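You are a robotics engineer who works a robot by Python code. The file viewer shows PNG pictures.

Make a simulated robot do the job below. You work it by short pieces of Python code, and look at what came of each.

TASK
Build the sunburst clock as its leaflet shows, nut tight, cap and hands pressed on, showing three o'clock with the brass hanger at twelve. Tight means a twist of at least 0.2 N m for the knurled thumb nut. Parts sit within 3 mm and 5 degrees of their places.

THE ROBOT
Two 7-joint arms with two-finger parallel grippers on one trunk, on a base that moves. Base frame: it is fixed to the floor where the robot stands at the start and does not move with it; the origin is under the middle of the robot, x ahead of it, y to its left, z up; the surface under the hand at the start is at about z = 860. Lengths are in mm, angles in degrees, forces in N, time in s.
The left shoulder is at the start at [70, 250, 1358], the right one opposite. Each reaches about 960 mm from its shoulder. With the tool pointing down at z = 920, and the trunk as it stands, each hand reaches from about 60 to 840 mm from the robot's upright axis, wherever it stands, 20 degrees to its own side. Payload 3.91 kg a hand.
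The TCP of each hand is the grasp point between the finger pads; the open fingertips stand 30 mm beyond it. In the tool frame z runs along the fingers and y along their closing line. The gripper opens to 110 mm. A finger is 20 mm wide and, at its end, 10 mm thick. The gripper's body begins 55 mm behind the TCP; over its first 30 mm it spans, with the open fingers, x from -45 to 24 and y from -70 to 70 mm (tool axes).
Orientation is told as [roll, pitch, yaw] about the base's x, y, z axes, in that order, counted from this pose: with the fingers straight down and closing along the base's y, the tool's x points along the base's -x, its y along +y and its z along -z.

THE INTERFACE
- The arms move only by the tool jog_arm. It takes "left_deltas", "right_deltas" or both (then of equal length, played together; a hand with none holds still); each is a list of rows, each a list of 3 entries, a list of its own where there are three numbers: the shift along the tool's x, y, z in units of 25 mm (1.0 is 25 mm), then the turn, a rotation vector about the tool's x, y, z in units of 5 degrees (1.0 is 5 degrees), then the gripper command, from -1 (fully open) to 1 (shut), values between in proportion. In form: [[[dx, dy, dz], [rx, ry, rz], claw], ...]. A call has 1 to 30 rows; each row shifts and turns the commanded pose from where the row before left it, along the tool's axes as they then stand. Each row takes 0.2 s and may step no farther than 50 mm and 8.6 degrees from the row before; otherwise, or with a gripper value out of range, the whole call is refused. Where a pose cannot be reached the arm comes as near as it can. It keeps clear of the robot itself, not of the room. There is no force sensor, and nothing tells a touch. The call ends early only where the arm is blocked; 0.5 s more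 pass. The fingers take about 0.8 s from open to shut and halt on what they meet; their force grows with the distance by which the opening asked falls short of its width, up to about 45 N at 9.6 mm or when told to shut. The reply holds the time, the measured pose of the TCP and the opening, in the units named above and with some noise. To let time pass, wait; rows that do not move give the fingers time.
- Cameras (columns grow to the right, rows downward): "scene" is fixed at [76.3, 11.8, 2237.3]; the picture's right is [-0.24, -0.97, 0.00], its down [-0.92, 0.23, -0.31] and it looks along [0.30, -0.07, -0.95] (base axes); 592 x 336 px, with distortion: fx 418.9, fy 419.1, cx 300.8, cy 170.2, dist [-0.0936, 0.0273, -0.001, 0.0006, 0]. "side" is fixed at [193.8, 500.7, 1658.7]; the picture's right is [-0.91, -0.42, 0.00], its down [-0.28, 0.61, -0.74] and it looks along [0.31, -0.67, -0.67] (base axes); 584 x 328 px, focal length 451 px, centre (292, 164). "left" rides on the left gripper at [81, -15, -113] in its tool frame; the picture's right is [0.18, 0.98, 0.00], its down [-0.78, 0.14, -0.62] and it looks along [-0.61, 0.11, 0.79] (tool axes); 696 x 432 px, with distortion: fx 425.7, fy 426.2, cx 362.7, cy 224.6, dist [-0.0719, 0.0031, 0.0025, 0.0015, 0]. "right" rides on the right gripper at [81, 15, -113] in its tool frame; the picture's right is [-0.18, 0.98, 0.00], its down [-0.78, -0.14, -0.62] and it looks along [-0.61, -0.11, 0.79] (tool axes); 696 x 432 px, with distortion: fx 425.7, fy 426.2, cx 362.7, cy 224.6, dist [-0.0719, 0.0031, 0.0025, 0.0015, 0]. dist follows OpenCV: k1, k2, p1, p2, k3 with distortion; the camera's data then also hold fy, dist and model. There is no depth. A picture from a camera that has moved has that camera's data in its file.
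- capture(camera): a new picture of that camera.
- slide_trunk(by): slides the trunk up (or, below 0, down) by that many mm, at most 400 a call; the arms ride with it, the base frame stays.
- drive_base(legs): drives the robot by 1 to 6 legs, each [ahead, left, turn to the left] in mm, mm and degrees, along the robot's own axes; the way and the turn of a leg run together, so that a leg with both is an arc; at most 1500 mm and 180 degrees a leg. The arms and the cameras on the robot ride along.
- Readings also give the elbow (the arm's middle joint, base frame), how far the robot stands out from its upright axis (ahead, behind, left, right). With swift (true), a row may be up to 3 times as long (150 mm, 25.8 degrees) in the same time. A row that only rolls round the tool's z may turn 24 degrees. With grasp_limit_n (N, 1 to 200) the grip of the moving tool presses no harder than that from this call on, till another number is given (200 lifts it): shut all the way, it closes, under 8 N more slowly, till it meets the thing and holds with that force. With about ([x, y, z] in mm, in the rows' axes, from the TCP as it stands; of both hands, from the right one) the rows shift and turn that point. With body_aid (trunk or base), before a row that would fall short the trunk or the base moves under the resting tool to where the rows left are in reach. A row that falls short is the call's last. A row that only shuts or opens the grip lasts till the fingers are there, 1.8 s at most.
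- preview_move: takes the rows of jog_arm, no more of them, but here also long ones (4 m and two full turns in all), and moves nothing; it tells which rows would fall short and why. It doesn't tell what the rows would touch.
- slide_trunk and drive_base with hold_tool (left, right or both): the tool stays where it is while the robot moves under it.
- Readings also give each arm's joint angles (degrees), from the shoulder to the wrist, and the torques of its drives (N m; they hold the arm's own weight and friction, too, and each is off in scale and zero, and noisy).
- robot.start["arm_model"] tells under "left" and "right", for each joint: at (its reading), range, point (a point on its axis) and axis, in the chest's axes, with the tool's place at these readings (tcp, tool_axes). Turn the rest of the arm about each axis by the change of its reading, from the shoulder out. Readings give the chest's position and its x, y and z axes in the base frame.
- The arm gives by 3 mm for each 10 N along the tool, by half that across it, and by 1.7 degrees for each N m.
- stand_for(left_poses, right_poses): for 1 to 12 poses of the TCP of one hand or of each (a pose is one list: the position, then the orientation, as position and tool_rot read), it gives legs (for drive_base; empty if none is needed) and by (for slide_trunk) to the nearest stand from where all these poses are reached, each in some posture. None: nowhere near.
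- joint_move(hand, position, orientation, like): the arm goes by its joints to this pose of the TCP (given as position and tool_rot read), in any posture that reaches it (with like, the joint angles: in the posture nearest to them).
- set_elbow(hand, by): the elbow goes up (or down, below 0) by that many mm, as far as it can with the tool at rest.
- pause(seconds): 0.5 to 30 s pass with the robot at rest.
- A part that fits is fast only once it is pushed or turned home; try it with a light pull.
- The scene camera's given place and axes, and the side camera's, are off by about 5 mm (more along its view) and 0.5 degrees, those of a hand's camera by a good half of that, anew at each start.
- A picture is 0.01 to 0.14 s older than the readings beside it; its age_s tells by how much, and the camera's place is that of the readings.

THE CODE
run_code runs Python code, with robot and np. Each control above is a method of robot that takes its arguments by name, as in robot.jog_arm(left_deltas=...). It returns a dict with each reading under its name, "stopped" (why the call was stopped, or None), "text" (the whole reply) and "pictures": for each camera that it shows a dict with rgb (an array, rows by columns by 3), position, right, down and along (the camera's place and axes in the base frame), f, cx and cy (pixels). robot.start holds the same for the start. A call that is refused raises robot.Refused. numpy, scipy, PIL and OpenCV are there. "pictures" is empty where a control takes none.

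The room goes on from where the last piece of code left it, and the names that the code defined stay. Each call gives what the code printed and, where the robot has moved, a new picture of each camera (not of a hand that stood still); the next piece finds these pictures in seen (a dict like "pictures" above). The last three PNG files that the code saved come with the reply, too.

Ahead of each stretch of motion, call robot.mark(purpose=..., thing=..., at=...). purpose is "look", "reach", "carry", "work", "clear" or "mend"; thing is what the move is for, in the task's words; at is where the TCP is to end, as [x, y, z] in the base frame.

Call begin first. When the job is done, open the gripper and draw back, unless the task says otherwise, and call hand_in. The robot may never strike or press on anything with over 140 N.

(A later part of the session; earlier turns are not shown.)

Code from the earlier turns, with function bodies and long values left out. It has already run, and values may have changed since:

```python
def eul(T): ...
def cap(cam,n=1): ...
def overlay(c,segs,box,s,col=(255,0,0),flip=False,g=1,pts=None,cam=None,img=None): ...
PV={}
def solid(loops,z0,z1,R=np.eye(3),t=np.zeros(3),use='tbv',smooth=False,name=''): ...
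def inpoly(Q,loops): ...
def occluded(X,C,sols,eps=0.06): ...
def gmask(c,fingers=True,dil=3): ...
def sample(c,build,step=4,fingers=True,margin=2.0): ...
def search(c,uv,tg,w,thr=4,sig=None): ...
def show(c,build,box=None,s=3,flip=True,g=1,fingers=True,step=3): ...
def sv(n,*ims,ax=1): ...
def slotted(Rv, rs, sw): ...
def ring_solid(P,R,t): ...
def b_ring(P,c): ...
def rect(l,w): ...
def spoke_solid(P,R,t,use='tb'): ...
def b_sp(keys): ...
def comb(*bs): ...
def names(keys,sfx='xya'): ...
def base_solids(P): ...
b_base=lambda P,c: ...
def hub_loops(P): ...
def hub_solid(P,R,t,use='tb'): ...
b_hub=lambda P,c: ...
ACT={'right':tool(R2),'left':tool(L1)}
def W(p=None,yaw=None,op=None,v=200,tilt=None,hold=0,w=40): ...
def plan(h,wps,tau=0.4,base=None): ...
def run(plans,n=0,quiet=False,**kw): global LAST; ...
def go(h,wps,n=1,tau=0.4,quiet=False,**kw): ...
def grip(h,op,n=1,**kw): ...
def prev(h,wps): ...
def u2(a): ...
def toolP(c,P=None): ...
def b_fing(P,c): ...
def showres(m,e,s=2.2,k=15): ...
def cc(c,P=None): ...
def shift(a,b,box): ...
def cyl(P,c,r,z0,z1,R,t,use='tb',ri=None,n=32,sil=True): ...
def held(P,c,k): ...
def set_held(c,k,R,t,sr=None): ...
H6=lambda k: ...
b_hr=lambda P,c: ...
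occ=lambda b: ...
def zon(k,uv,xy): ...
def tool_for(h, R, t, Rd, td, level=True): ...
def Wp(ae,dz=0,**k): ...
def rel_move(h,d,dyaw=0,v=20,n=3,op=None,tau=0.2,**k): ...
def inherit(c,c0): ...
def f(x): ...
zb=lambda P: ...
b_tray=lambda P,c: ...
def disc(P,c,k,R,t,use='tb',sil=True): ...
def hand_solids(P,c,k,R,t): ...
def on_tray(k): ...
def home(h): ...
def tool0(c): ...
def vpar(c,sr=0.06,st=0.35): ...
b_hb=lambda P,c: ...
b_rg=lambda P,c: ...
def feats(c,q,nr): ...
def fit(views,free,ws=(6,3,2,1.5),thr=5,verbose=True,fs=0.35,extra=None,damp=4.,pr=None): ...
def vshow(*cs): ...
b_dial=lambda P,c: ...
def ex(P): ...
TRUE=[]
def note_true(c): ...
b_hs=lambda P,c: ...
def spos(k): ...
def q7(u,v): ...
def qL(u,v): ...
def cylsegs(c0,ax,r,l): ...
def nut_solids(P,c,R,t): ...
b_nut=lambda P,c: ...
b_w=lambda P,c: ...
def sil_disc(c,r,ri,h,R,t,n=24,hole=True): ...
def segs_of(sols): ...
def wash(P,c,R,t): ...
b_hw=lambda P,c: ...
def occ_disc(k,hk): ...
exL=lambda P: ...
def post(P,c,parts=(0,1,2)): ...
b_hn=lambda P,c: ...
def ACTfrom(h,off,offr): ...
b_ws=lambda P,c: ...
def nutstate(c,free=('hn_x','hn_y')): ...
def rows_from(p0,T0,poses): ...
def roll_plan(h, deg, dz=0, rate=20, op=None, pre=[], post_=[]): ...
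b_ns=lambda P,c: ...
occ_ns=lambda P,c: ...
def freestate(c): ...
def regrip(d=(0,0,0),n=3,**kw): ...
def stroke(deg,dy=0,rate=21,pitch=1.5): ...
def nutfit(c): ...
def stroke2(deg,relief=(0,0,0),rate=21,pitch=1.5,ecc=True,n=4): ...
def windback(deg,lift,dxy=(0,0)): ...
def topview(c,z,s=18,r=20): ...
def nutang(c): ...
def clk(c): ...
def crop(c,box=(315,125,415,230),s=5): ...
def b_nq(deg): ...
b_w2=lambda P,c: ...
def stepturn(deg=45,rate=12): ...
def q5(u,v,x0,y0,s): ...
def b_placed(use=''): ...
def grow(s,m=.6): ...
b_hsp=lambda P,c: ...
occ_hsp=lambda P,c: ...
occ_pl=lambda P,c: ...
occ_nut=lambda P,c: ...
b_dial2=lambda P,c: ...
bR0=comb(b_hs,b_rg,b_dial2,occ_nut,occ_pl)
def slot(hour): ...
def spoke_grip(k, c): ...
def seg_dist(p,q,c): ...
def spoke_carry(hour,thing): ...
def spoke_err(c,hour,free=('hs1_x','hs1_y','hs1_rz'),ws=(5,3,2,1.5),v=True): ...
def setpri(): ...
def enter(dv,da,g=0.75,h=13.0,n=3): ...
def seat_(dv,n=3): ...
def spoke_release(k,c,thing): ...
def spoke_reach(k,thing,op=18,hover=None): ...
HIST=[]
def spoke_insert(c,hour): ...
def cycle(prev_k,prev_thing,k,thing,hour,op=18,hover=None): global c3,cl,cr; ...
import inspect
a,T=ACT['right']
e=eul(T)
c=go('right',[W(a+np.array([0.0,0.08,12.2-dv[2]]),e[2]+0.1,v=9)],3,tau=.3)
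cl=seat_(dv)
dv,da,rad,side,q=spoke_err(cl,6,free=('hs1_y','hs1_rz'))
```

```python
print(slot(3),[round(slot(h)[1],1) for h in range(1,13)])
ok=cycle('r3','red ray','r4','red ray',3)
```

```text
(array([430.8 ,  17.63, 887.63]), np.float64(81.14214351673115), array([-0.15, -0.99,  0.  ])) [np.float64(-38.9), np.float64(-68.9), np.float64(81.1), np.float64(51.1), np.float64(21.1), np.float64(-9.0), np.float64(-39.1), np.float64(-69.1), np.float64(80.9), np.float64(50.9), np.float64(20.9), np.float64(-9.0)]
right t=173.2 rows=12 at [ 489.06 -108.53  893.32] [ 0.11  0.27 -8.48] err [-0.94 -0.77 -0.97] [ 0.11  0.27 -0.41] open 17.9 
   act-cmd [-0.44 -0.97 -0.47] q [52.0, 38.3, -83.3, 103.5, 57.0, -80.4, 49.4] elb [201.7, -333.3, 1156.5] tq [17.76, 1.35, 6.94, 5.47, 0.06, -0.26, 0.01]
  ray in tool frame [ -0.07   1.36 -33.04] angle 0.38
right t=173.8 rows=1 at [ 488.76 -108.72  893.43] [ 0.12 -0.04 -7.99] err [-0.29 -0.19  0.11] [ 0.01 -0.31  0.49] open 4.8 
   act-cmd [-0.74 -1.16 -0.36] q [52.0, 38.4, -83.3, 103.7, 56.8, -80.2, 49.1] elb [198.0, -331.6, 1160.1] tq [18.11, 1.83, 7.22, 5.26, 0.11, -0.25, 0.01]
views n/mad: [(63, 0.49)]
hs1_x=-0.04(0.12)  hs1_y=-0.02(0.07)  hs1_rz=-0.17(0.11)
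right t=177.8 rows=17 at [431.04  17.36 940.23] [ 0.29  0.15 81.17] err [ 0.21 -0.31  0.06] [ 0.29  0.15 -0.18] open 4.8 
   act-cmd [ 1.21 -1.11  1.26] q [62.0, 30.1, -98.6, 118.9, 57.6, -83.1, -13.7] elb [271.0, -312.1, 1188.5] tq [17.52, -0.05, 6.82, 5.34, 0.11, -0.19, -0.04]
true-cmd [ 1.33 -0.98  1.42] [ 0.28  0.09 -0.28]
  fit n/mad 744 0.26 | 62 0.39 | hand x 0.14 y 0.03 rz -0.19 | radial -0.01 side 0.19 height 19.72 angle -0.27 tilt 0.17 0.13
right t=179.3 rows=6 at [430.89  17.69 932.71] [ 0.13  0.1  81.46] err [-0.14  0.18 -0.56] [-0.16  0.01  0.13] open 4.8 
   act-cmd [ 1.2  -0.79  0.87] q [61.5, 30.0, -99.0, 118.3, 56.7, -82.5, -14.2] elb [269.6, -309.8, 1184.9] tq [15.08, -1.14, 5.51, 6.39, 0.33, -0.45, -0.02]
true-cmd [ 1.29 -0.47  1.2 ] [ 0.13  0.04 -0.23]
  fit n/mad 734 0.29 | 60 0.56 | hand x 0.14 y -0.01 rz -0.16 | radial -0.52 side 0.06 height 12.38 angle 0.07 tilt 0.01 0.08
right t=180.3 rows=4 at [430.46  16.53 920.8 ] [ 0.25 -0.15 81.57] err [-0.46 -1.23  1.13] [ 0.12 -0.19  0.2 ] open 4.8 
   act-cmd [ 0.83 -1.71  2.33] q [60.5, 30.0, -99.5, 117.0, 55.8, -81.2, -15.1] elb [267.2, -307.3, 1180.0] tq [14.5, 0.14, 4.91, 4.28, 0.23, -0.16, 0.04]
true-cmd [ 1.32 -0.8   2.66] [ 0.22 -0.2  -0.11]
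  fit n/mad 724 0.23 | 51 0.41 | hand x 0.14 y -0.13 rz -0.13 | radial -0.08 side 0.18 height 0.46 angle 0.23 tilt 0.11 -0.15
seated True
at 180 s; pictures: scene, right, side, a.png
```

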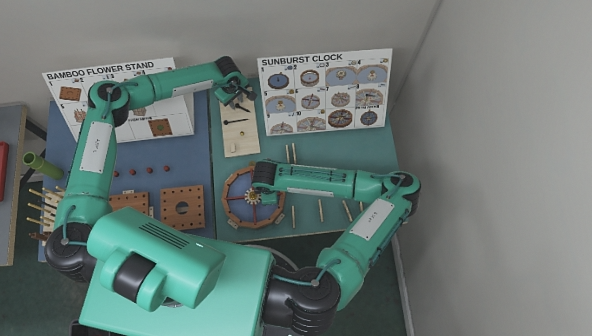

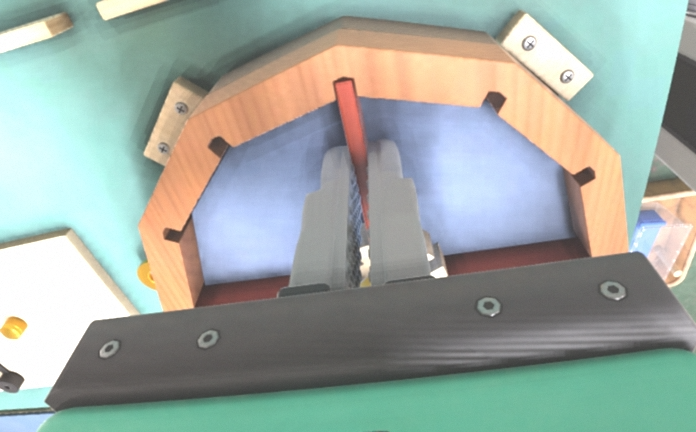

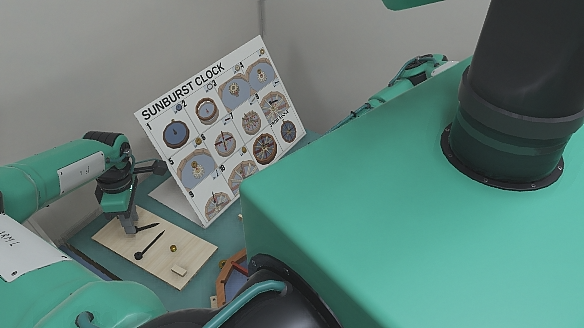

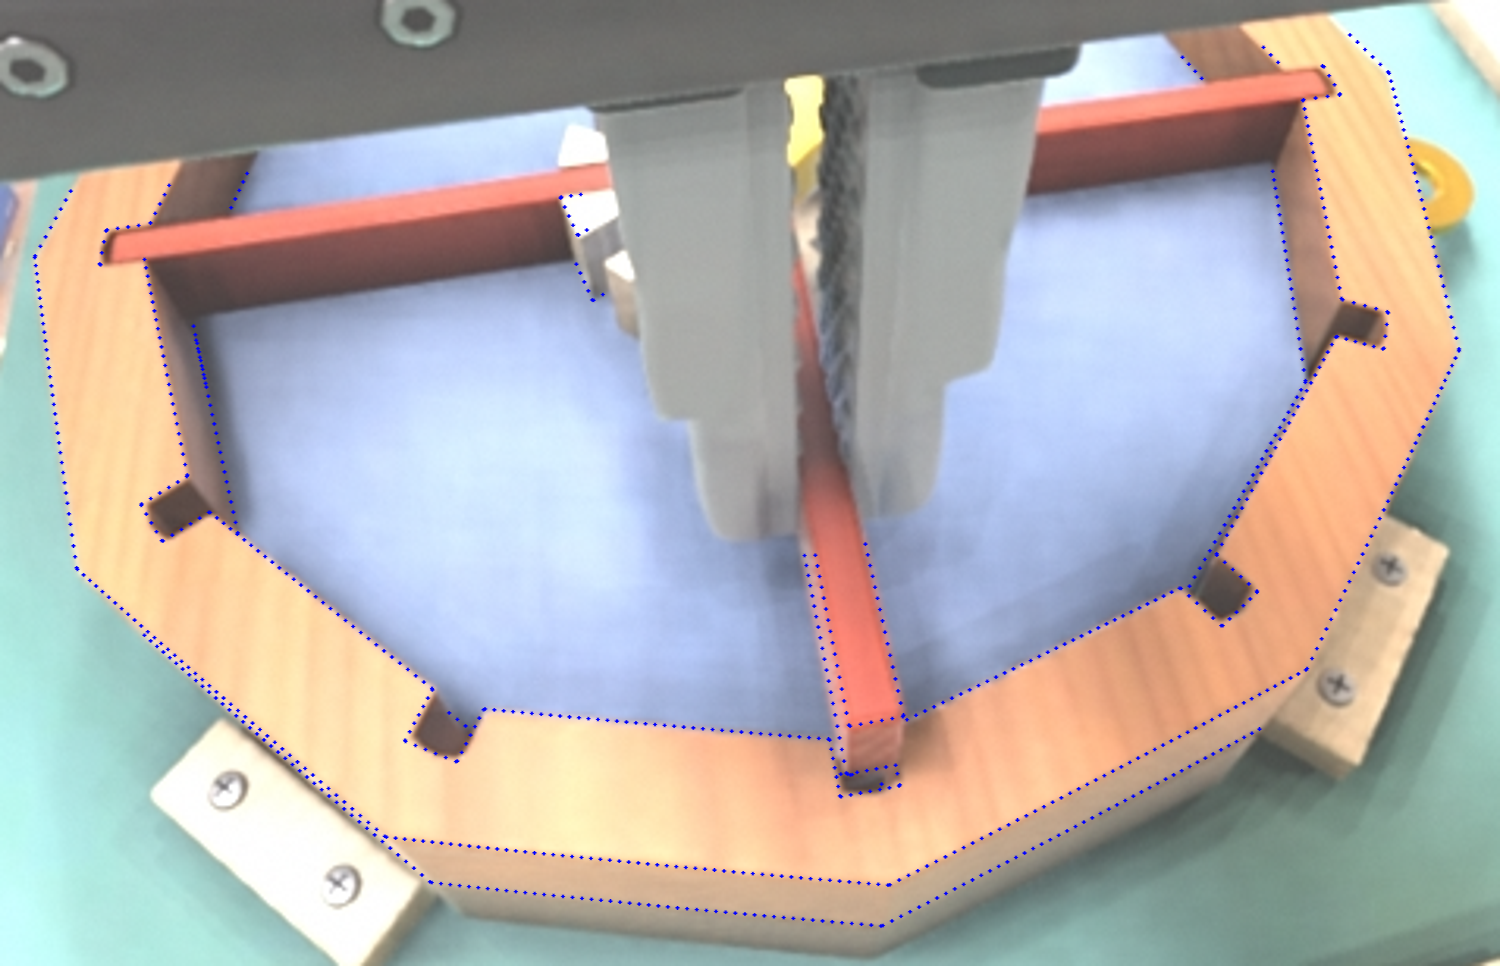

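```python
print({k:round(float(v),2) for k,v in PV.items() if k.startswith(('ring','hub','base','dial','cl','p1','p2','p3','p4','p5','p6','p7','p8'))})
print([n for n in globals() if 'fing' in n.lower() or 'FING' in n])
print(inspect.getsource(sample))
cs=cap('scene',6)
sv('a.png',crop(cs,(200,130,400,260),7) if False else overlay(cs,[],(200,130,400,260),7,flip=False))
```

```text
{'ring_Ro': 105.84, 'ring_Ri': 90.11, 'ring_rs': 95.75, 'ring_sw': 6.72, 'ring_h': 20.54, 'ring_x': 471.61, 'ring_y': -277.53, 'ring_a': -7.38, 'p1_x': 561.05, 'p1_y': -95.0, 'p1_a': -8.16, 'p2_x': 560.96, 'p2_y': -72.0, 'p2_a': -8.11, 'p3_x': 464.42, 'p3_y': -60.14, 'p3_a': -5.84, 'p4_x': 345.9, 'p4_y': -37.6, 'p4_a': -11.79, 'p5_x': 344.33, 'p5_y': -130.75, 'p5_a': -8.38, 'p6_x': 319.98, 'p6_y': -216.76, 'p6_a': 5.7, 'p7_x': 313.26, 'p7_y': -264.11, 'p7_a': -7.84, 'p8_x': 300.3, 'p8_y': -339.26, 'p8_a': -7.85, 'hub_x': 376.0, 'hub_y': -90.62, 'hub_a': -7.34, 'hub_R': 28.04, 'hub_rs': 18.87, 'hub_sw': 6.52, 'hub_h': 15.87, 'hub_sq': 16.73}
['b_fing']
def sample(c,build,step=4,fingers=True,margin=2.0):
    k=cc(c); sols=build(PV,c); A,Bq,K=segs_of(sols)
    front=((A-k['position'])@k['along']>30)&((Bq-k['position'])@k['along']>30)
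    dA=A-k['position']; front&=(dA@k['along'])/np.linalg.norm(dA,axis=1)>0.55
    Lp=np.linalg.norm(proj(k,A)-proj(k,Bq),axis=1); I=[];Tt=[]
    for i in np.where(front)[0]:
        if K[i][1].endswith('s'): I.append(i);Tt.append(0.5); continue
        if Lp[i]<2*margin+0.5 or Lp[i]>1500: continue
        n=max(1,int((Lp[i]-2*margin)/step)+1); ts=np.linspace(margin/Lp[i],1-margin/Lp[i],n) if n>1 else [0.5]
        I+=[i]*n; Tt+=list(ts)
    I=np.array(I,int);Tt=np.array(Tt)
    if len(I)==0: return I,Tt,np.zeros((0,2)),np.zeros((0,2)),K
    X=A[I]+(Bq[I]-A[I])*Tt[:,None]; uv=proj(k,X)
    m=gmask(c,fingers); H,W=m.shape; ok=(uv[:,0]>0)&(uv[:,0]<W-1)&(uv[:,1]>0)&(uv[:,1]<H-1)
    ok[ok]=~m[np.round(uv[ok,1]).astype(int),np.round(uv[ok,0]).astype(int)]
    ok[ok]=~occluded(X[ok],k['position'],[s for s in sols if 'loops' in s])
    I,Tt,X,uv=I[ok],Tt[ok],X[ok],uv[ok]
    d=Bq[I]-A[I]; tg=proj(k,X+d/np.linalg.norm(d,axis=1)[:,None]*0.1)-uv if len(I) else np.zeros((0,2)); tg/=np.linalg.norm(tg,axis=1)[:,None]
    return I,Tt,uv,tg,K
at 180 s; pictures: a.png
```

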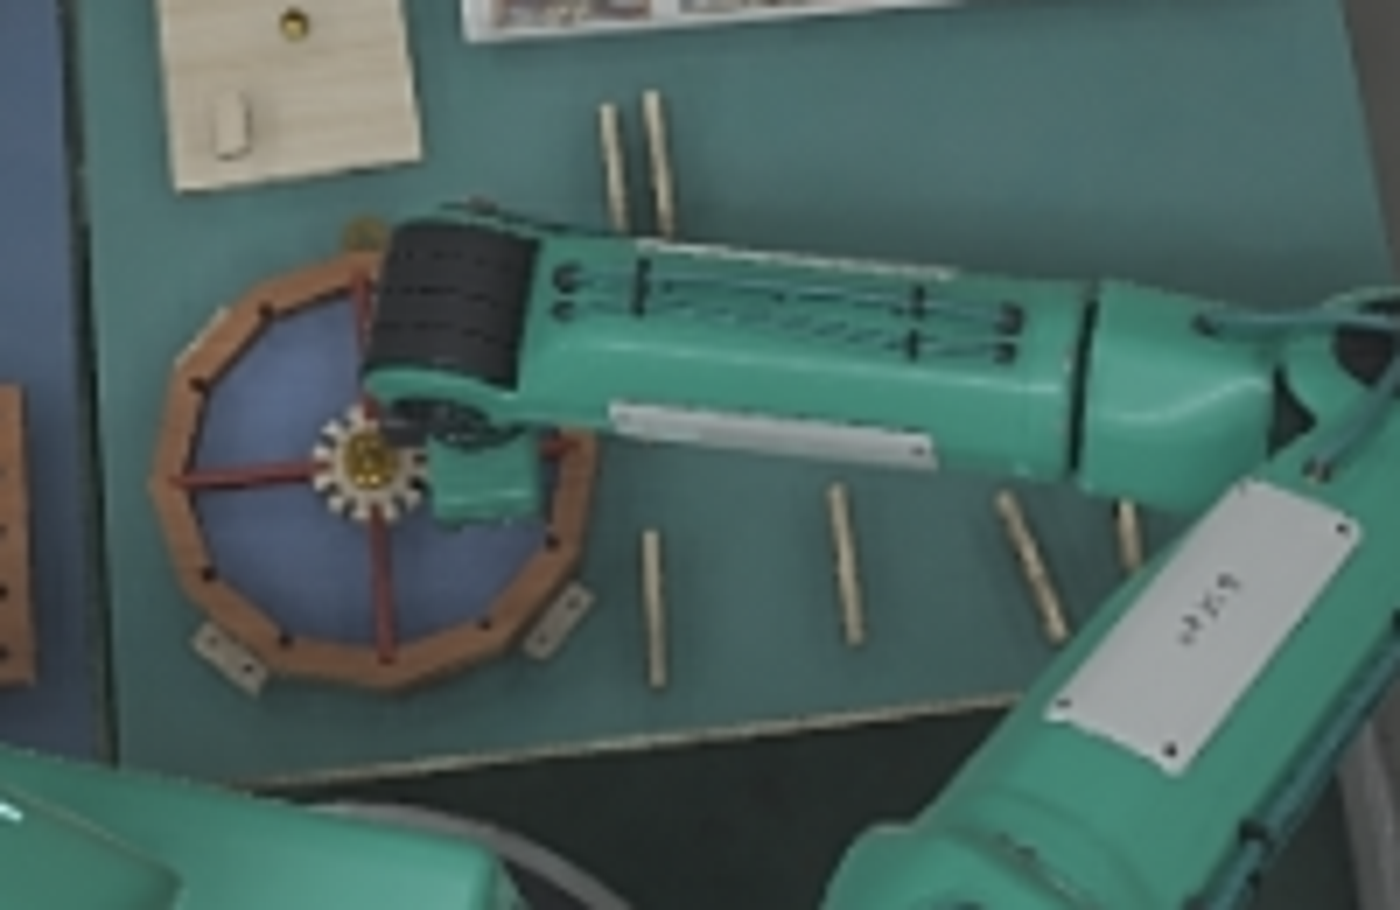

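```python
ok=cycle('r4','red ray','p3','pale ray',2,op=16)
```

```text
right t=186.2 rows=17 at [466.41 -60.09 894.83] [ 0.19 -0.12 -5.55] err [1.99 0.05 0.54] [ 0.19 -0.12  0.09] open 16.0 
   act-cmd [ 2.49 -0.15  1.04] q [49.3, 36.1, -84.0, 109.0, 52.8, -83.1, 53.6] elb [203.0, -321.6, 1140.5] tq [17.21, 0.44, 6.6, 6.05, 0.12, -0.23, 0.01]
  ray in tool frame [ -1.26  -0.6  -34.54] angle 0.02
right t=186.8 rows=1 at [466.43 -59.55 895.15] [ 0.26 -0.06 -5.55] err [0.02 0.54 0.32] [ 0.07  0.06 -0.  ] open 4.7 
   act-cmd [2.51 0.39 1.37] q [49.3, 36.0, -84.0, 109.0, 52.8, -83.2, 53.6] elb [203.0, -321.6, 1140.5] tq [16.2, 0.83, 6.23, 6.24, 0.03, -0.21, 0.05]
views n/mad: [(67, 0.34)]
hs1_x=-1.11(0.13)  hs1_y=-0.19(0.07)  hs1_rz=-0.10(0.11)
right t=189.9 rows=13 at [460.2   19.93 942.84] [ -0.03   0.31 -68.7 ] err [-0.48  0.35  1.17] [-0.03  0.31 -0.02] open 4.7 
   act-cmd [ 0.52 -0.45  2.37] q [42.0, 26.4, -73.8, 114.6, 48.1, -99.0, 121.7] elb [226.0, -264.5, 1086.1] tq [15.11, -0.35, 5.78, 6.91, -0.03, -0.02, 0.02]
true-cmd [ 0.76 -0.38  1.87] [ 0.03  0.35 -0.05]
  fit n/mad 781 0.30 | 63 0.22 | hand x -1.22 y 0.02 rz -0.19 | radial -0.80 side -0.07 height 20.18 angle -0.04 tilt -0.23 0.41
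right t=191.4 rows=6 at [462.    19.23 934.83] [ -0.11   0.32 -68.68] err [ 1.31 -0.26  0.06] [-0.14 -0.03  0.05] open 4.7 
   act-cmd [ 2.07 -0.64  1.94] q [41.6, 26.3, -74.0, 113.7, 47.6, -98.3, 121.2] elb [220.6, -261.0, 1086.1] tq [13.95, -0.76, 5.03, 5.88, -0.01, 0.54, 0.02]
true-cmd [ 1.26 -0.41  2.73] [-0.11  0.42 -0.03]
  fit n/mad 807 0.26 | 62 0.38 | hand x -1.22 y 0.01 rz -0.17 | radial -0.07 side 0.35 height 13.46 angle -0.01 tilt -0.37 0.48
right t=192.5 rows=5 at [460.16  18.85 921.01] [ -0.    -0.08 -68.77] err [-0.89 -0.52 -0.16] [ 0.1  -0.5  -0.06] open 4.7 
   act-cmd [ 0.38 -0.93  2.57] q [40.7, 26.3, -74.8, 112.6, 46.0, -96.9, 120.8] elb [216.0, -260.6, 1082.0] tq [12.96, -0.53, 4.17, 5.48, 0.21, -0.14, 0.03]
true-cmd [ 0.73 -0.03  3.42] [ 0.07  0.02 -0.13]
  fit n/mad 904 0.28 | 56 0.85 | hand x -1.22 y 0.01 rz -0.19 | radial -0.35 side -0.07 height -0.32 angle -0.12 tilt -0.19 0.08
seated True
at 193 s; pictures: scene, right, side, a.png
```

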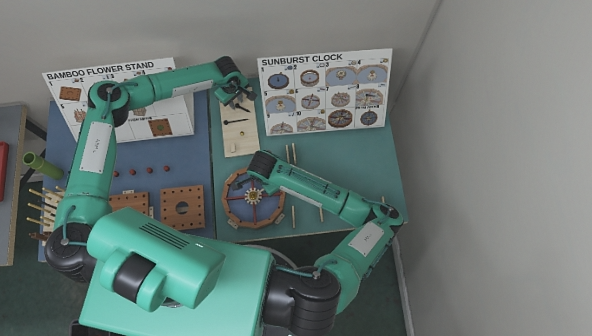

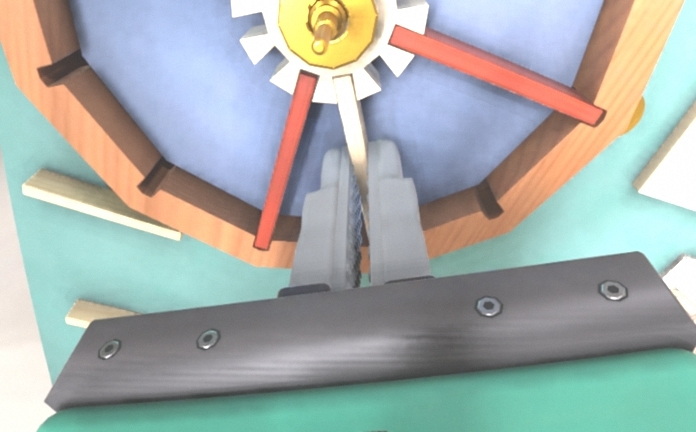

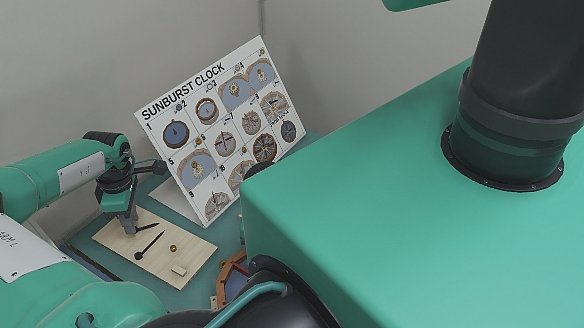

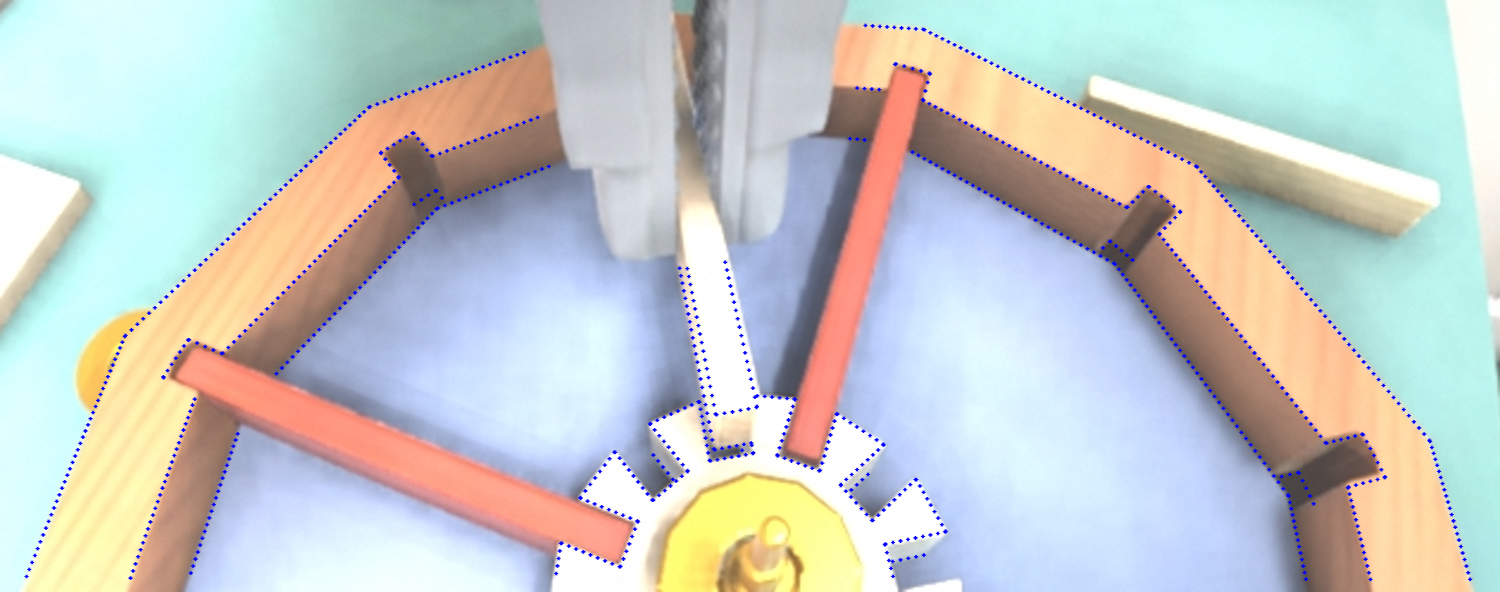

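```python
ok=cycle('p3','pale ray','p2','pale ray',1,op=13,hover=20)
```

```text
right t=196.8 rows=13 at [562.41 -70.84 916.89] [ 0.01  0.17 -7.71] err [1.45 1.16 2.61] [0.01 0.17 0.2 ] open 13.6 
   act-cmd [1.95 0.96 3.11] q [55.7, 27.8, -81.1, 94.3, 59.2, -84.6, 48.1] elb [268.8, -293.2, 1151.8] tq [20.07, -0.43, 7.1, 4.89, 0.01, -0.05, 0.06]
views n/mad: [(153, 0.28)]
p2_x=560.39(0.14)  p2_y=-71.37(0.05)  p2_a=-8.30(0.14)
right t=198.2 rows=5 at [558.96 -72.57 892.24] [-0.05  0.15 -8.36] err [-1.84 -1.3  -2.04] [-0.06 -0.03 -0.26] open 13.6 
   act-cmd [ 0.11 -0.34  1.06] q [53.9, 27.5, -81.7, 92.5, 57.7, -82.5, 47.7] elb [266.0, -289.5, 1145.4] tq [19.79, -0.43, 7.21, 5.32, 0.03, -0.19, 0.07]
  ray in tool frame [  0.76   0.72 -31.95] angle -0.16
right t=198.8 rows=1 at [558.96 -72.74 892.3 ] [-0.04  0.17 -8.36] err [ 0.   -0.17  0.06] [ 0.01  0.03 -0.  ] open 4.5 
   act-cmd [ 0.11 -0.51  1.13] q [53.9, 27.5, -81.7, 92.4, 57.7, -82.5, 47.7] elb [263.4, -287.2, 1144.2] tq [20.27, 0.2, 7.06, 5.57, 0.1, -0.26, 0.06]
views n/mad: [(59, 0.22)]
hs1_x=0.95(0.13)  hs1_y=-0.01(0.07)  hs1_rz=-0.16(0.11)
right t=201.3 rows=10 at [484.16  39.15 939.89] [  0.1    0.08 -38.65] err [0.55 0.6  0.8 ] [0.1  0.08 0.08] open 4.5 
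   act-cmd [ 1.55 -0.2   2.  ] q [47.4, 23.0, -79.1, 110.1, 50.8, -95.7, 94.4] elb [259.3, -255.1, 1104.4] tq [16.43, -1.31, 6.36, 6.58, -0.02, -0.09, -0.02]
true-cmd [ 1.61 -0.11  2.17] [0.16 0.13 0.05]
  fit n/mad 797 0.29 | 58 0.30 | hand x 1.02 y 0.01 rz -0.18 | radial 0.03 side 1.00 height 20.47 angle 0.07 tilt 0.21 -0.04
true-cmd [ 1.67 -1.32  2.15] [0.14 0.22 0.15]
  fit n/mad 809 0.26 | 60 0.34 | hand x 0.99 y 0.02 rz -0.19 | radial 0.75 side -0.64 height 17.58 angle 0.09 tilt 0.18 0.05
right t=203.3 rows=4 at [483.84  39.   931.35] [  0.09   0.08 -38.63] err [ 0.15  0.84 -0.84] [-0.04 -0.14  0.02] open 4.5 
   act-cmd [ 1.82 -0.48  1.31] q [47.6, 23.3, -80.2, 109.6, 50.7, -94.4, 94.5] elb [259.6, -257.3, 1106.2] tq [16.68, -0.88, 6.43, 6.6, 0.05, -0.14, -0.04]
true-cmd [ 1.57 -0.95  2.08] [0.15 0.17 0.15]
  fit n/mad 847 0.26 | 57 0.36 | hand x 0.99 y -0.00 rz -0.18 | radial -0.06 side 0.03 height 12.52 angle 0.11 tilt 0.19 -0.00
right t=204.3 rows=4 at [484.16  39.35 918.58] [  0.1    0.17 -38.58] err [ 0.56  0.85 -0.01] [-0.05  0.    0.06] open 4.5 
   act-cmd [ 2.13 -0.1   2.07] q [46.7, 23.2, -80.7, 108.3, 49.8, -93.1, 93.8] elb [254.0, -254.3, 1103.2] tq [14.65, -0.96, 4.98, 4.77, 0.01, 0.13, -0.06]
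true-cmd [ 1.79 -0.88  3.12] [0.17 0.26 0.16]
  fit n/mad 900 0.18 | 50 0.37 | hand x 0.99 y -0.04 rz -0.16 | radial 0.04 side 0.18 height 0.04 angle 0.12 tilt 0.21 0.09
seated True
at 204 s; pictures: scene, right, side, a.png
```

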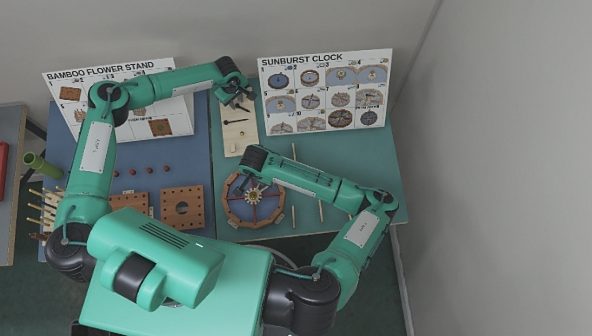

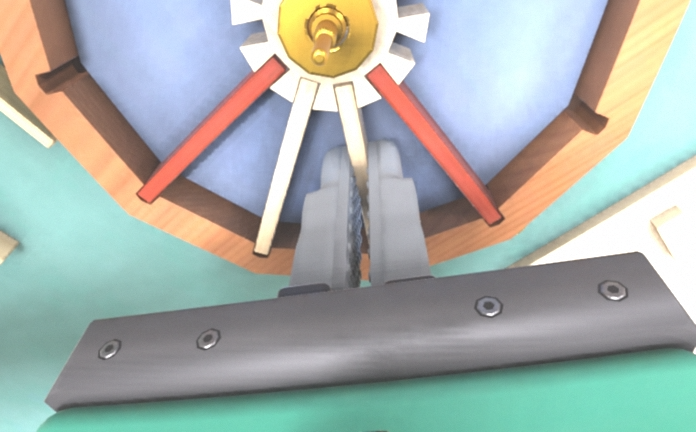

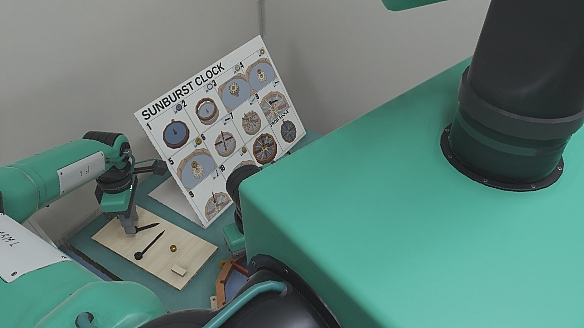

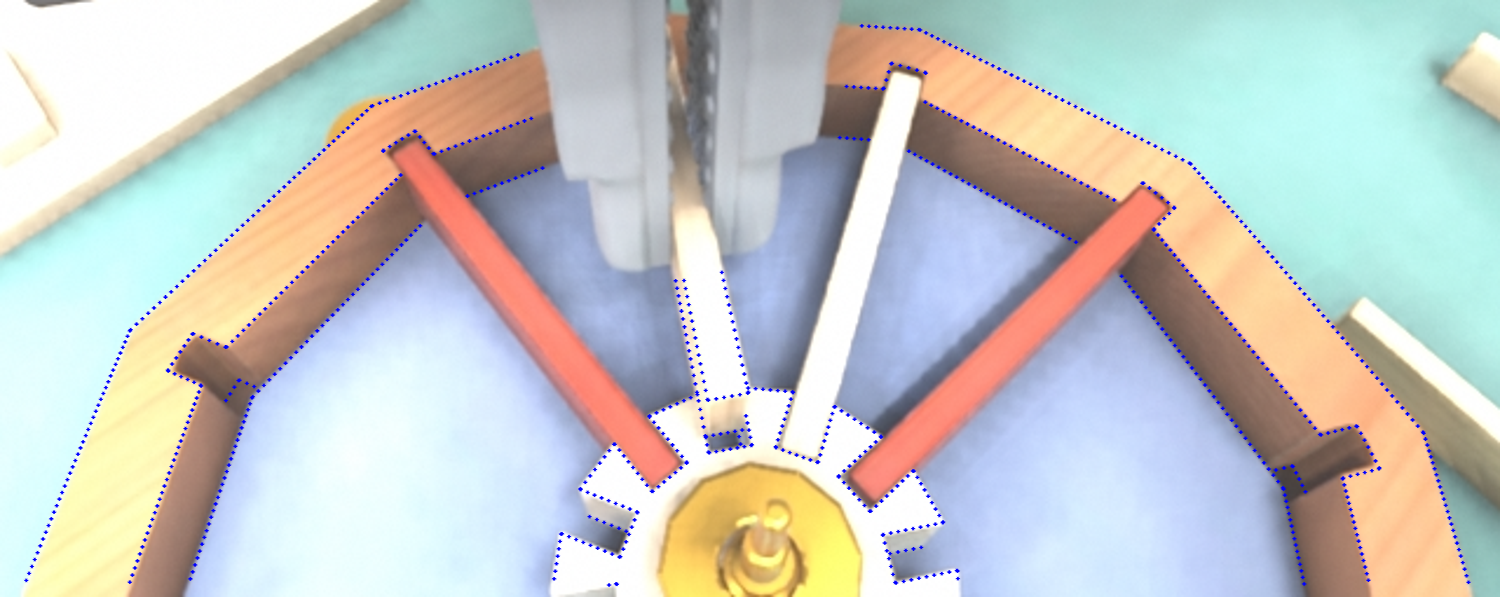

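```python
def _si(c,hour):
    setpri(); dv,da,rad,side,q=spoke_err(c,hour); HIST.append((hour,TRUE[-1][3]-TRUE[-1][1]))
    for it in range(4):
        if q>0.45: raise Exception('poor fit')
        if abs(side)<1.0 and abs(rad)<1.4 and abs(da)<0.6: break
        c=rel_move('right',np.r_[-0.55*dv[:2],min(0,17.6-dv[2])],-da,v=8,n=3,tau=.4,quiet=True); dv,da,rad,side,q=spoke_err(c,hour)
    else: raise Exception('no alignment')
    c=enter(dv,da if abs(da)>.25 else 0,g=0.56,h=12.6); dv,da,rad,side,q=spoke_err(c,hour,free=('hs1_y','hs1_rz'))
    if dv[2]>14.7 or abs(side)>0.8: print('NOT ENTERED'); return c,False
    c=seat_(dv); dv,da,rad,side,q=spoke_err(c,hour,free=('hs1_y','hs1_rz'))
    return c,dv[2]<0.7
print(HIST); OFFC=np.array([1.25,-0.45,1.6]); OFFP=np.array([0.8,-0.2,0.7])
ok=cycle('p2','pale ray','p1','pale ray',11,op=18)
```

```text
[(9, array([ 1.29, -0.43,  2.13])), (6, array([1.59, 0.97, 1.23])), (3, array([ 1.33, -0.98,  1.42])), (2, array([ 0.76, -0.38,  1.87])), (1, array([ 1.61, -0.11,  2.17]))]
right t=208.6 rows=11 at [562.45 -95.38 895.55] [-0.2   0.32 -7.89] err [ 1.4  -0.38  1.26] [-0.2   0.32  0.07] open 17.7 
   act-cmd [ 2.2  -0.58  1.96] q [54.2, 29.1, -80.8, 91.5, 58.5, -82.3, 44.7] elb [254.3, -298.3, 1147.5] tq [20.1, -0.28, 7.21, 5.14, -0.03, -0.33, 0.04]
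  ray in tool frame [ -1.94   0.6  -35.27] angle -0.27
right t=209.1 rows=1 at [562.46 -95.69 895.56] [-0.13  0.35 -7.88] err [ 0.01 -0.31  0.01] [0.06 0.03 0.  ] open 5.0 
   act-cmd [ 2.21 -0.89  1.98] q [54.2, 29.1, -80.7, 91.5, 58.6, -82.3, 44.6] elb [254.3, -298.3, 1147.5] tq [20.21, 0.4, 7.48, 4.98, 0.08, -0.19, 0.04]
views n/mad: [(69, 0.27)]
hs1_x=-1.70(0.13)  hs1_y=0.08(0.06)  hs1_rz=-0.20(0.11)
right t=212.3 rows=11 at [494.99  94.7  940.45] [ 0.23  0.14 21.13] err [-0.15 -0.43 -1.95] [ 0.23  0.14 -0.  ] open 5.0 
   act-cmd [ 1.1  -0.88 -0.35] q [55.8, 16.1, -89.4, 106.8, 56.0, -90.8, 43.8] elb [319.3, -231.9, 1137.0] tq [18.02, -2.7, 6.8, 5.51, 0.15, -0.11, 0.03]
true-cmd [ 1.37 -1.44  0.43] [ 0.31  0.15 -0.06]
  fit n/mad 747 0.21 | 55 0.26 | hand x -1.64 y 0.06 rz -0.20 | radial -0.28 side -0.76 height 18.33 angle -0.06 tilt 0.44 -0.20
right t=213.5 rows=5 at [495.72  95.09 937.6 ] [ 0.25  0.18 21.07] err [0.47 0.5  2.1 ] [-0.06  0.03  0.01] open 5.0 
   act-cmd [ 1.84 -0.94  2.52] q [55.6, 16.0, -89.5, 106.4, 55.8, -90.6, 43.6] elb [320.5, -231.9, 1136.0] tq [17.21, -2.63, 6.73, 5.04, -0.04, -0.24, 0.0]
true-cmd [ 1.64 -1.68  3.18] [ 0.33  0.19 -0.11]
  fit n/mad 768 0.21 | 60 0.24 | hand x -1.64 y 0.05 rz -0.20 | radial 0.03 side -0.64 height 15.36 angle -0.10 tilt 0.46 -0.16
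NOT ENTERED
seated False
at 214 s; pictures: scene, right, side, a.png
```

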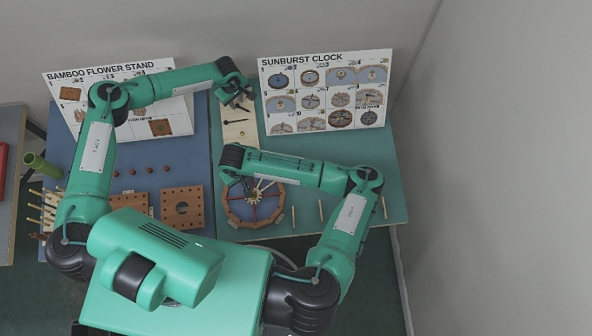

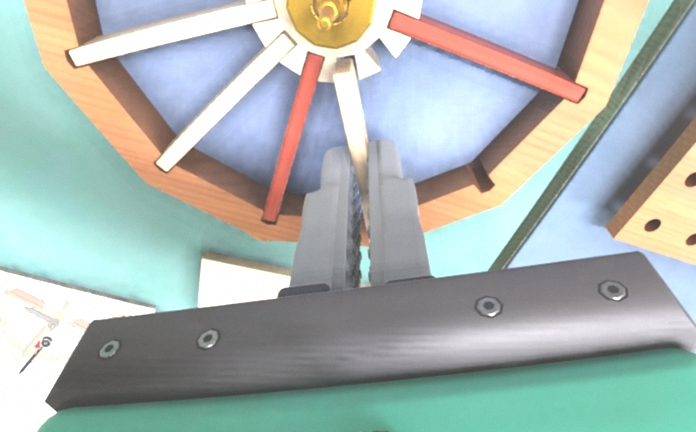

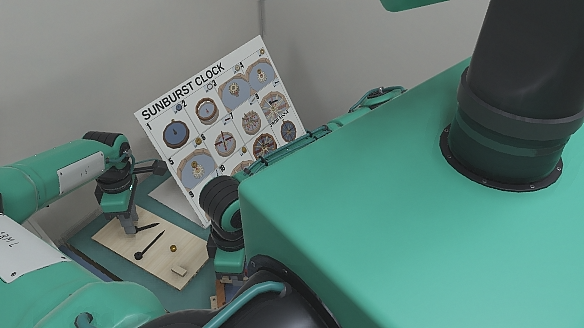

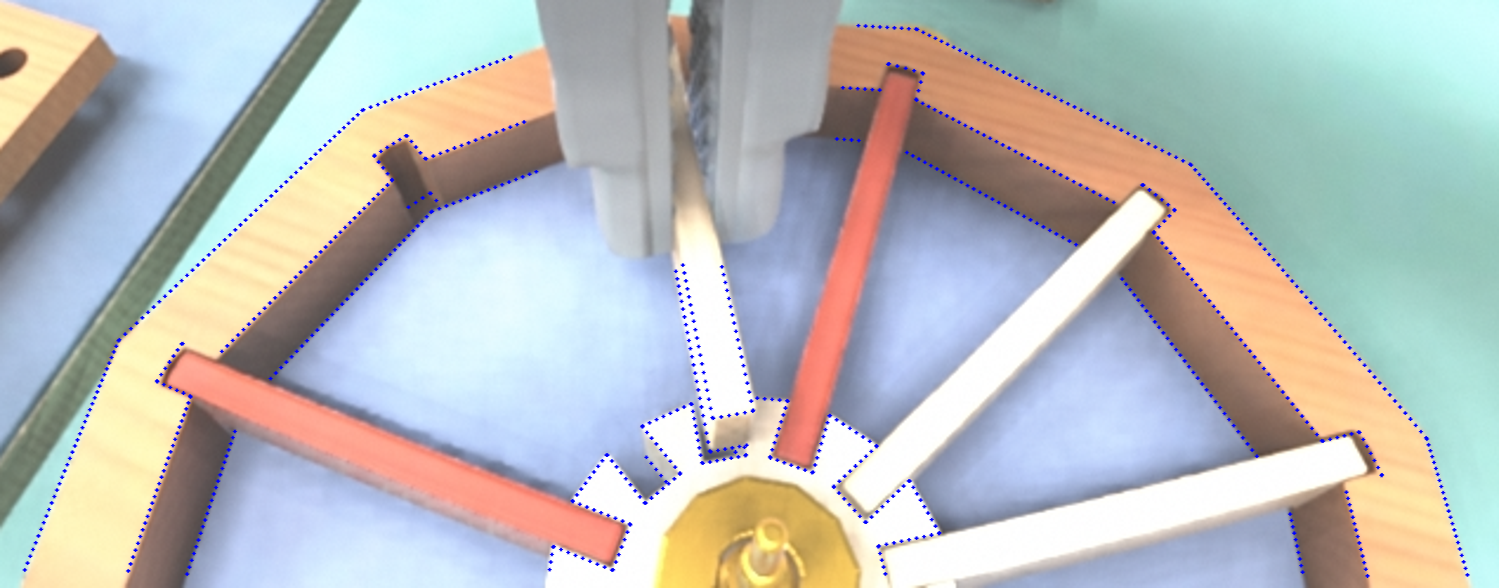

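```python
def slide_in(c,hour,g=1.2,up=0.4):
    global cl
    dv,da,rad,side,q=spoke_err(c,hour,free=('hs1_y','hs1_rz'))
    robot.mark(purpose='mend',thing='pale ray',at=(ACT['right'][0]-dv).tolist())
    c=rel_move('right',np.r_[-g*dv[:2],up],v=3,n=3,tau=.3); dv,da,rad,side,q=spoke_err(c,hour,free=('hs1_y','hs1_rz')); cl=c
    return c,dv
c,dv=slide_in(cl,11)
sv('a.png',show(c,comb(bR0,b_hsp)))
```

```text
true-cmd [ 1.64 -1.68  3.18] [ 0.33  0.19 -0.11]
  fit n/mad 768 0.21 | 60 0.24 | hand x -1.64 y 0.05 rz -0.20 | radial 0.03 side -0.64 height 15.36 angle -0.10 tilt 0.46 -0.16
right t=214.2 rows=3 at [495.36  96.32 936.77] [ 0.21  0.17 21.07] err [ 0.14  1.26 -1.89] [-0.12 -0.02  0.05] open 5.0 
   act-cmd [ 1.79 -0.41  1.29] q [55.5, 15.9, -89.6, 106.3, 55.7, -90.5, 43.7] elb [319.6, -230.0, 1136.7] tq [17.41, -3.51, 7.61, 5.3, 0.09, -0.01, 0.01]
true-cmd [ 1.91 -1.5   1.82] [ 0.29  0.2  -0.11]
  fit n/mad 761 0.23 | 59 0.24 | hand x -1.64 y 0.04 rz -0.19 | radial 0.30 side 0.17 height 14.39 angle -0.10 tilt 0.42 -0.14
at 214 s; pictures: scene, side, a.png
```

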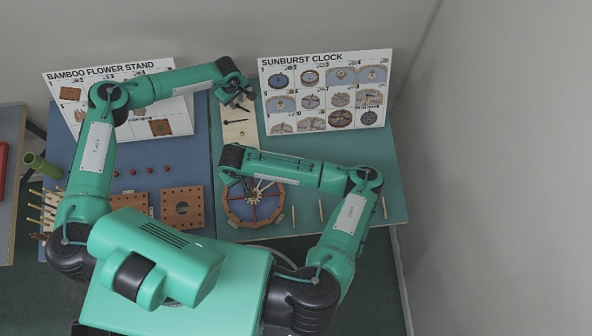

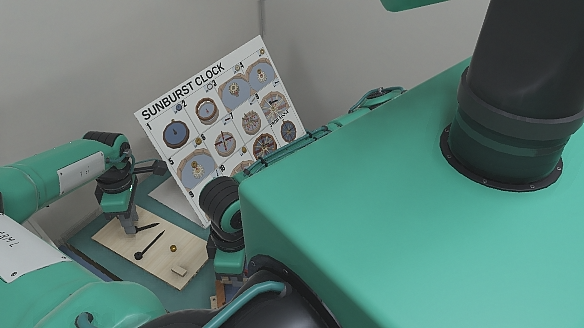

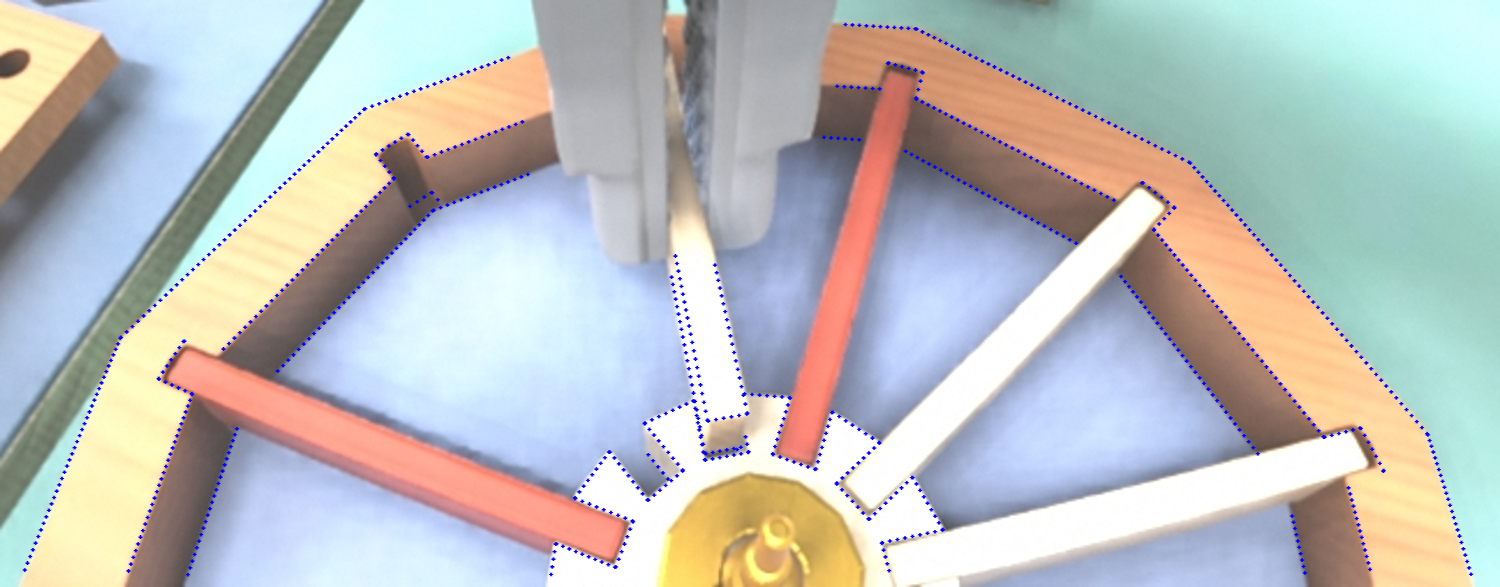

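```python
robot.mark(purpose='carry',thing='pale ray',at=(ACT['right'][0]-dv).tolist())
cl=seat_(dv); dv,da,rad,side,q=spoke_err(cl,11,free=('hs1_y','hs1_rz')); print(dv)
```

```text
right t=215.4 rows=5 at [494.86  95.92 921.96] [ 0.11  0.19 21.1 ] err [-0.52  0.81  0.06] [-0.18 -0.01  0.08] open 5.0 
   act-cmd [ 1.39 -0.68  1.88] q [54.5, 15.9, -90.4, 105.1, 54.4, -89.3, 43.1] elb [314.5, -229.3, 1132.3] tq [15.35, -3.55, 5.12, 6.2, 0.33, -0.24, 0.07]
true-cmd [ 1.32 -1.52  3.09] [ 0.25  0.22 -0.1 ]
  fit n/mad 862 0.21 | 60 0.27 | hand x -1.64 y 0.07 rz -0.21 | radial -0.41 side 0.27 height 0.27 angle -0.11 tilt 0.38 -0.13
[-0.49  0.11  0.27]
at 215 s; pictures: scene, right, side
```

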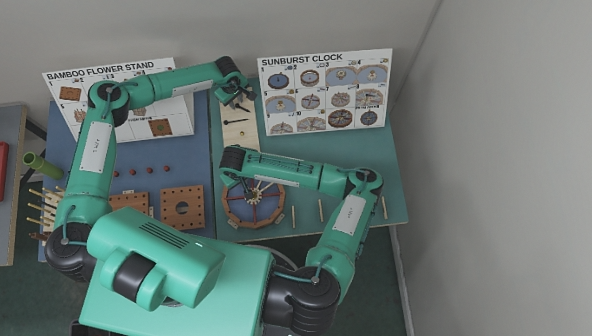

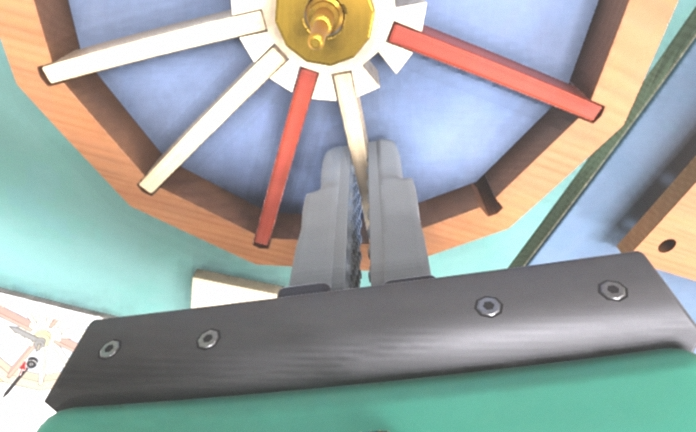

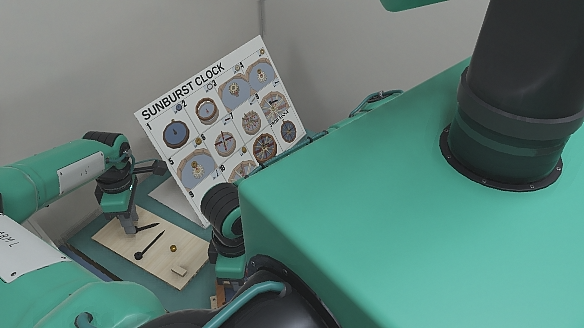

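```python
def _si(c,hour):
    setpri(); dv,da,rad,side,q=spoke_err(c,hour); HIST.append((hour,TRUE[-1][3]-TRUE[-1][1]))
    for it in range(4):
        if q>0.45: raise Exception('poor fit')
        if abs(side)<1.0 and abs(rad)<1.4 and abs(da)<0.6: break
        c=rel_move('right',np.r_[-0.6*dv[:2],min(0,17.6-dv[2])],-da,v=8,n=3,tau=.4,quiet=True); dv,da,rad,side,q=spoke_err(c,hour)
    else: raise Exception('no alignment')
    c=enter(dv,da if abs(da)>.25 else 0,g=0.7,h=12.6); dv,da,rad,side,q=spoke_err(c,hour,free=('hs1_y','hs1_rz'))
    if dv[2]>14.7 or abs(side)>0.8: print('NOT ENTERED'); return c,False
    c=seat_(dv); dv,da,rad,side,q=spoke_err(c,hour,free=('hs1_y','hs1_rz'))
    return c,dv[2]<0.7
ok=cycle('p1','pale ray','p4','pale ray',10,op=17)
```

```text
right t=220.2 rows=14 at [345.64 -38.86 894.3 ] [ -0.2   -0.02 -11.5 ] err [-0.26 -1.27  0.02] [-0.2  -0.02  0.09] open 16.7 
   act-cmd [ 0.54 -1.47  0.72] q [42.4, 44.5, -88.5, 125.7, 43.4, -84.5, 69.4] elb [139.1, -336.2, 1137.6] tq [11.88, 2.57, 4.9, 6.97, 0.1, -0.07, -0.01]
  ray in tool frame [ -1.48   0.83 -34.02] angle -0.48
right t=220.8 rows=1 at [346.04 -39.4  895.49] [ -0.09   0.02 -11.52] err [ 0.4  -0.54  1.18] [ 0.12  0.04 -0.02] open 4.5 
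   act-cmd [ 0.94 -2.01  1.9 ] q [42.4, 44.6, -88.5, 125.7, 43.5, -84.4, 69.3] elb [132.9, -341.0, 1141.5] tq [11.8, 3.23, 4.97, 7.26, 0.13, -0.25, 0.03]
views n/mad: [(65, 0.29)]
hs1_x=-1.16(0.14)  hs1_y=0.05(0.07)  hs1_rz=-0.20(0.11)
right t=224.1 rows=15 at [476.27 118.95 941.12] [-0.1   0.12 50.68] err [-0.68 -0.54 -0.03] [-0.1   0.12 -0.39] open 4.5 
   act-cmd [ 0.57 -0.99  1.57] q [58.8, 13.8, -95.0, 108.7, 57.0, -88.6, 20.7] elb [334.8, -222.2, 1153.1] tq [17.96, -2.82, 7.47, 5.94, 0.08, -0.2, 0.08]
true-cmd [ 0.75 -1.52  1.83] [-0.01  0.1  -0.47]
  fit n/mad 757 0.21 | 52 0.21 | hand x -1.01 y 0.05 rz -0.20 | radial -1.05 side -0.27 height 19.73 angle -0.47 tilt 0.08 0.09
right t=225.5 rows=6 at [476.5  120.01 933.55] [-0.07  0.13 51.21] err [-0.27  0.9  -0.7 ] [-0.07  0.03  0.14] open 4.5 
   act-cmd [ 0.48 -0.62  1.13] q [58.4, 13.6, -95.4, 107.9, 56.5, -88.0, 19.9] elb [337.7, -222.4, 1151.4] tq [17.9, -2.98, 7.42, 5.41, -0.02, 0.0, 0.04]
true-cmd [ 0.9  -1.1   2.24] [ 0.04  0.13 -0.41]
  fit n/mad 783 0.22 | 55 0.23 | hand x -1.01 y 0.04 rz -0.19 | radial 0.09 side 0.07 height 13.01 angle 0.06 tilt 0.12 0.11
right t=226.8 rows=5 at [477.12 120.01 921.04] [ 0.09  0.09 51.46] err [0.2  0.53 0.39] [ 0.06 -0.05  0.33] open 4.5 
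   act-cmd [ 1.1  -0.56  2.63] q [57.5, 13.5, -96.0, 106.4, 55.7, -86.8, 18.9] elb [334.1, -218.5, 1144.9] tq [16.49, -3.34, 5.79, 3.39, -0.42, 0.49, -0.04]
true-cmd [ 1.02 -1.08  3.81] [ 0.15  0.11 -0.15]
  fit n/mad 858 0.21 | 59 0.41 | hand x -1.01 y 0.03 rz -0.18 | radial 0.14 side 0.01 height 0.57 angle 0.33 tilt 0.24 0.10
seated True
at 227 s; pictures: scene, right, side, a.png
```

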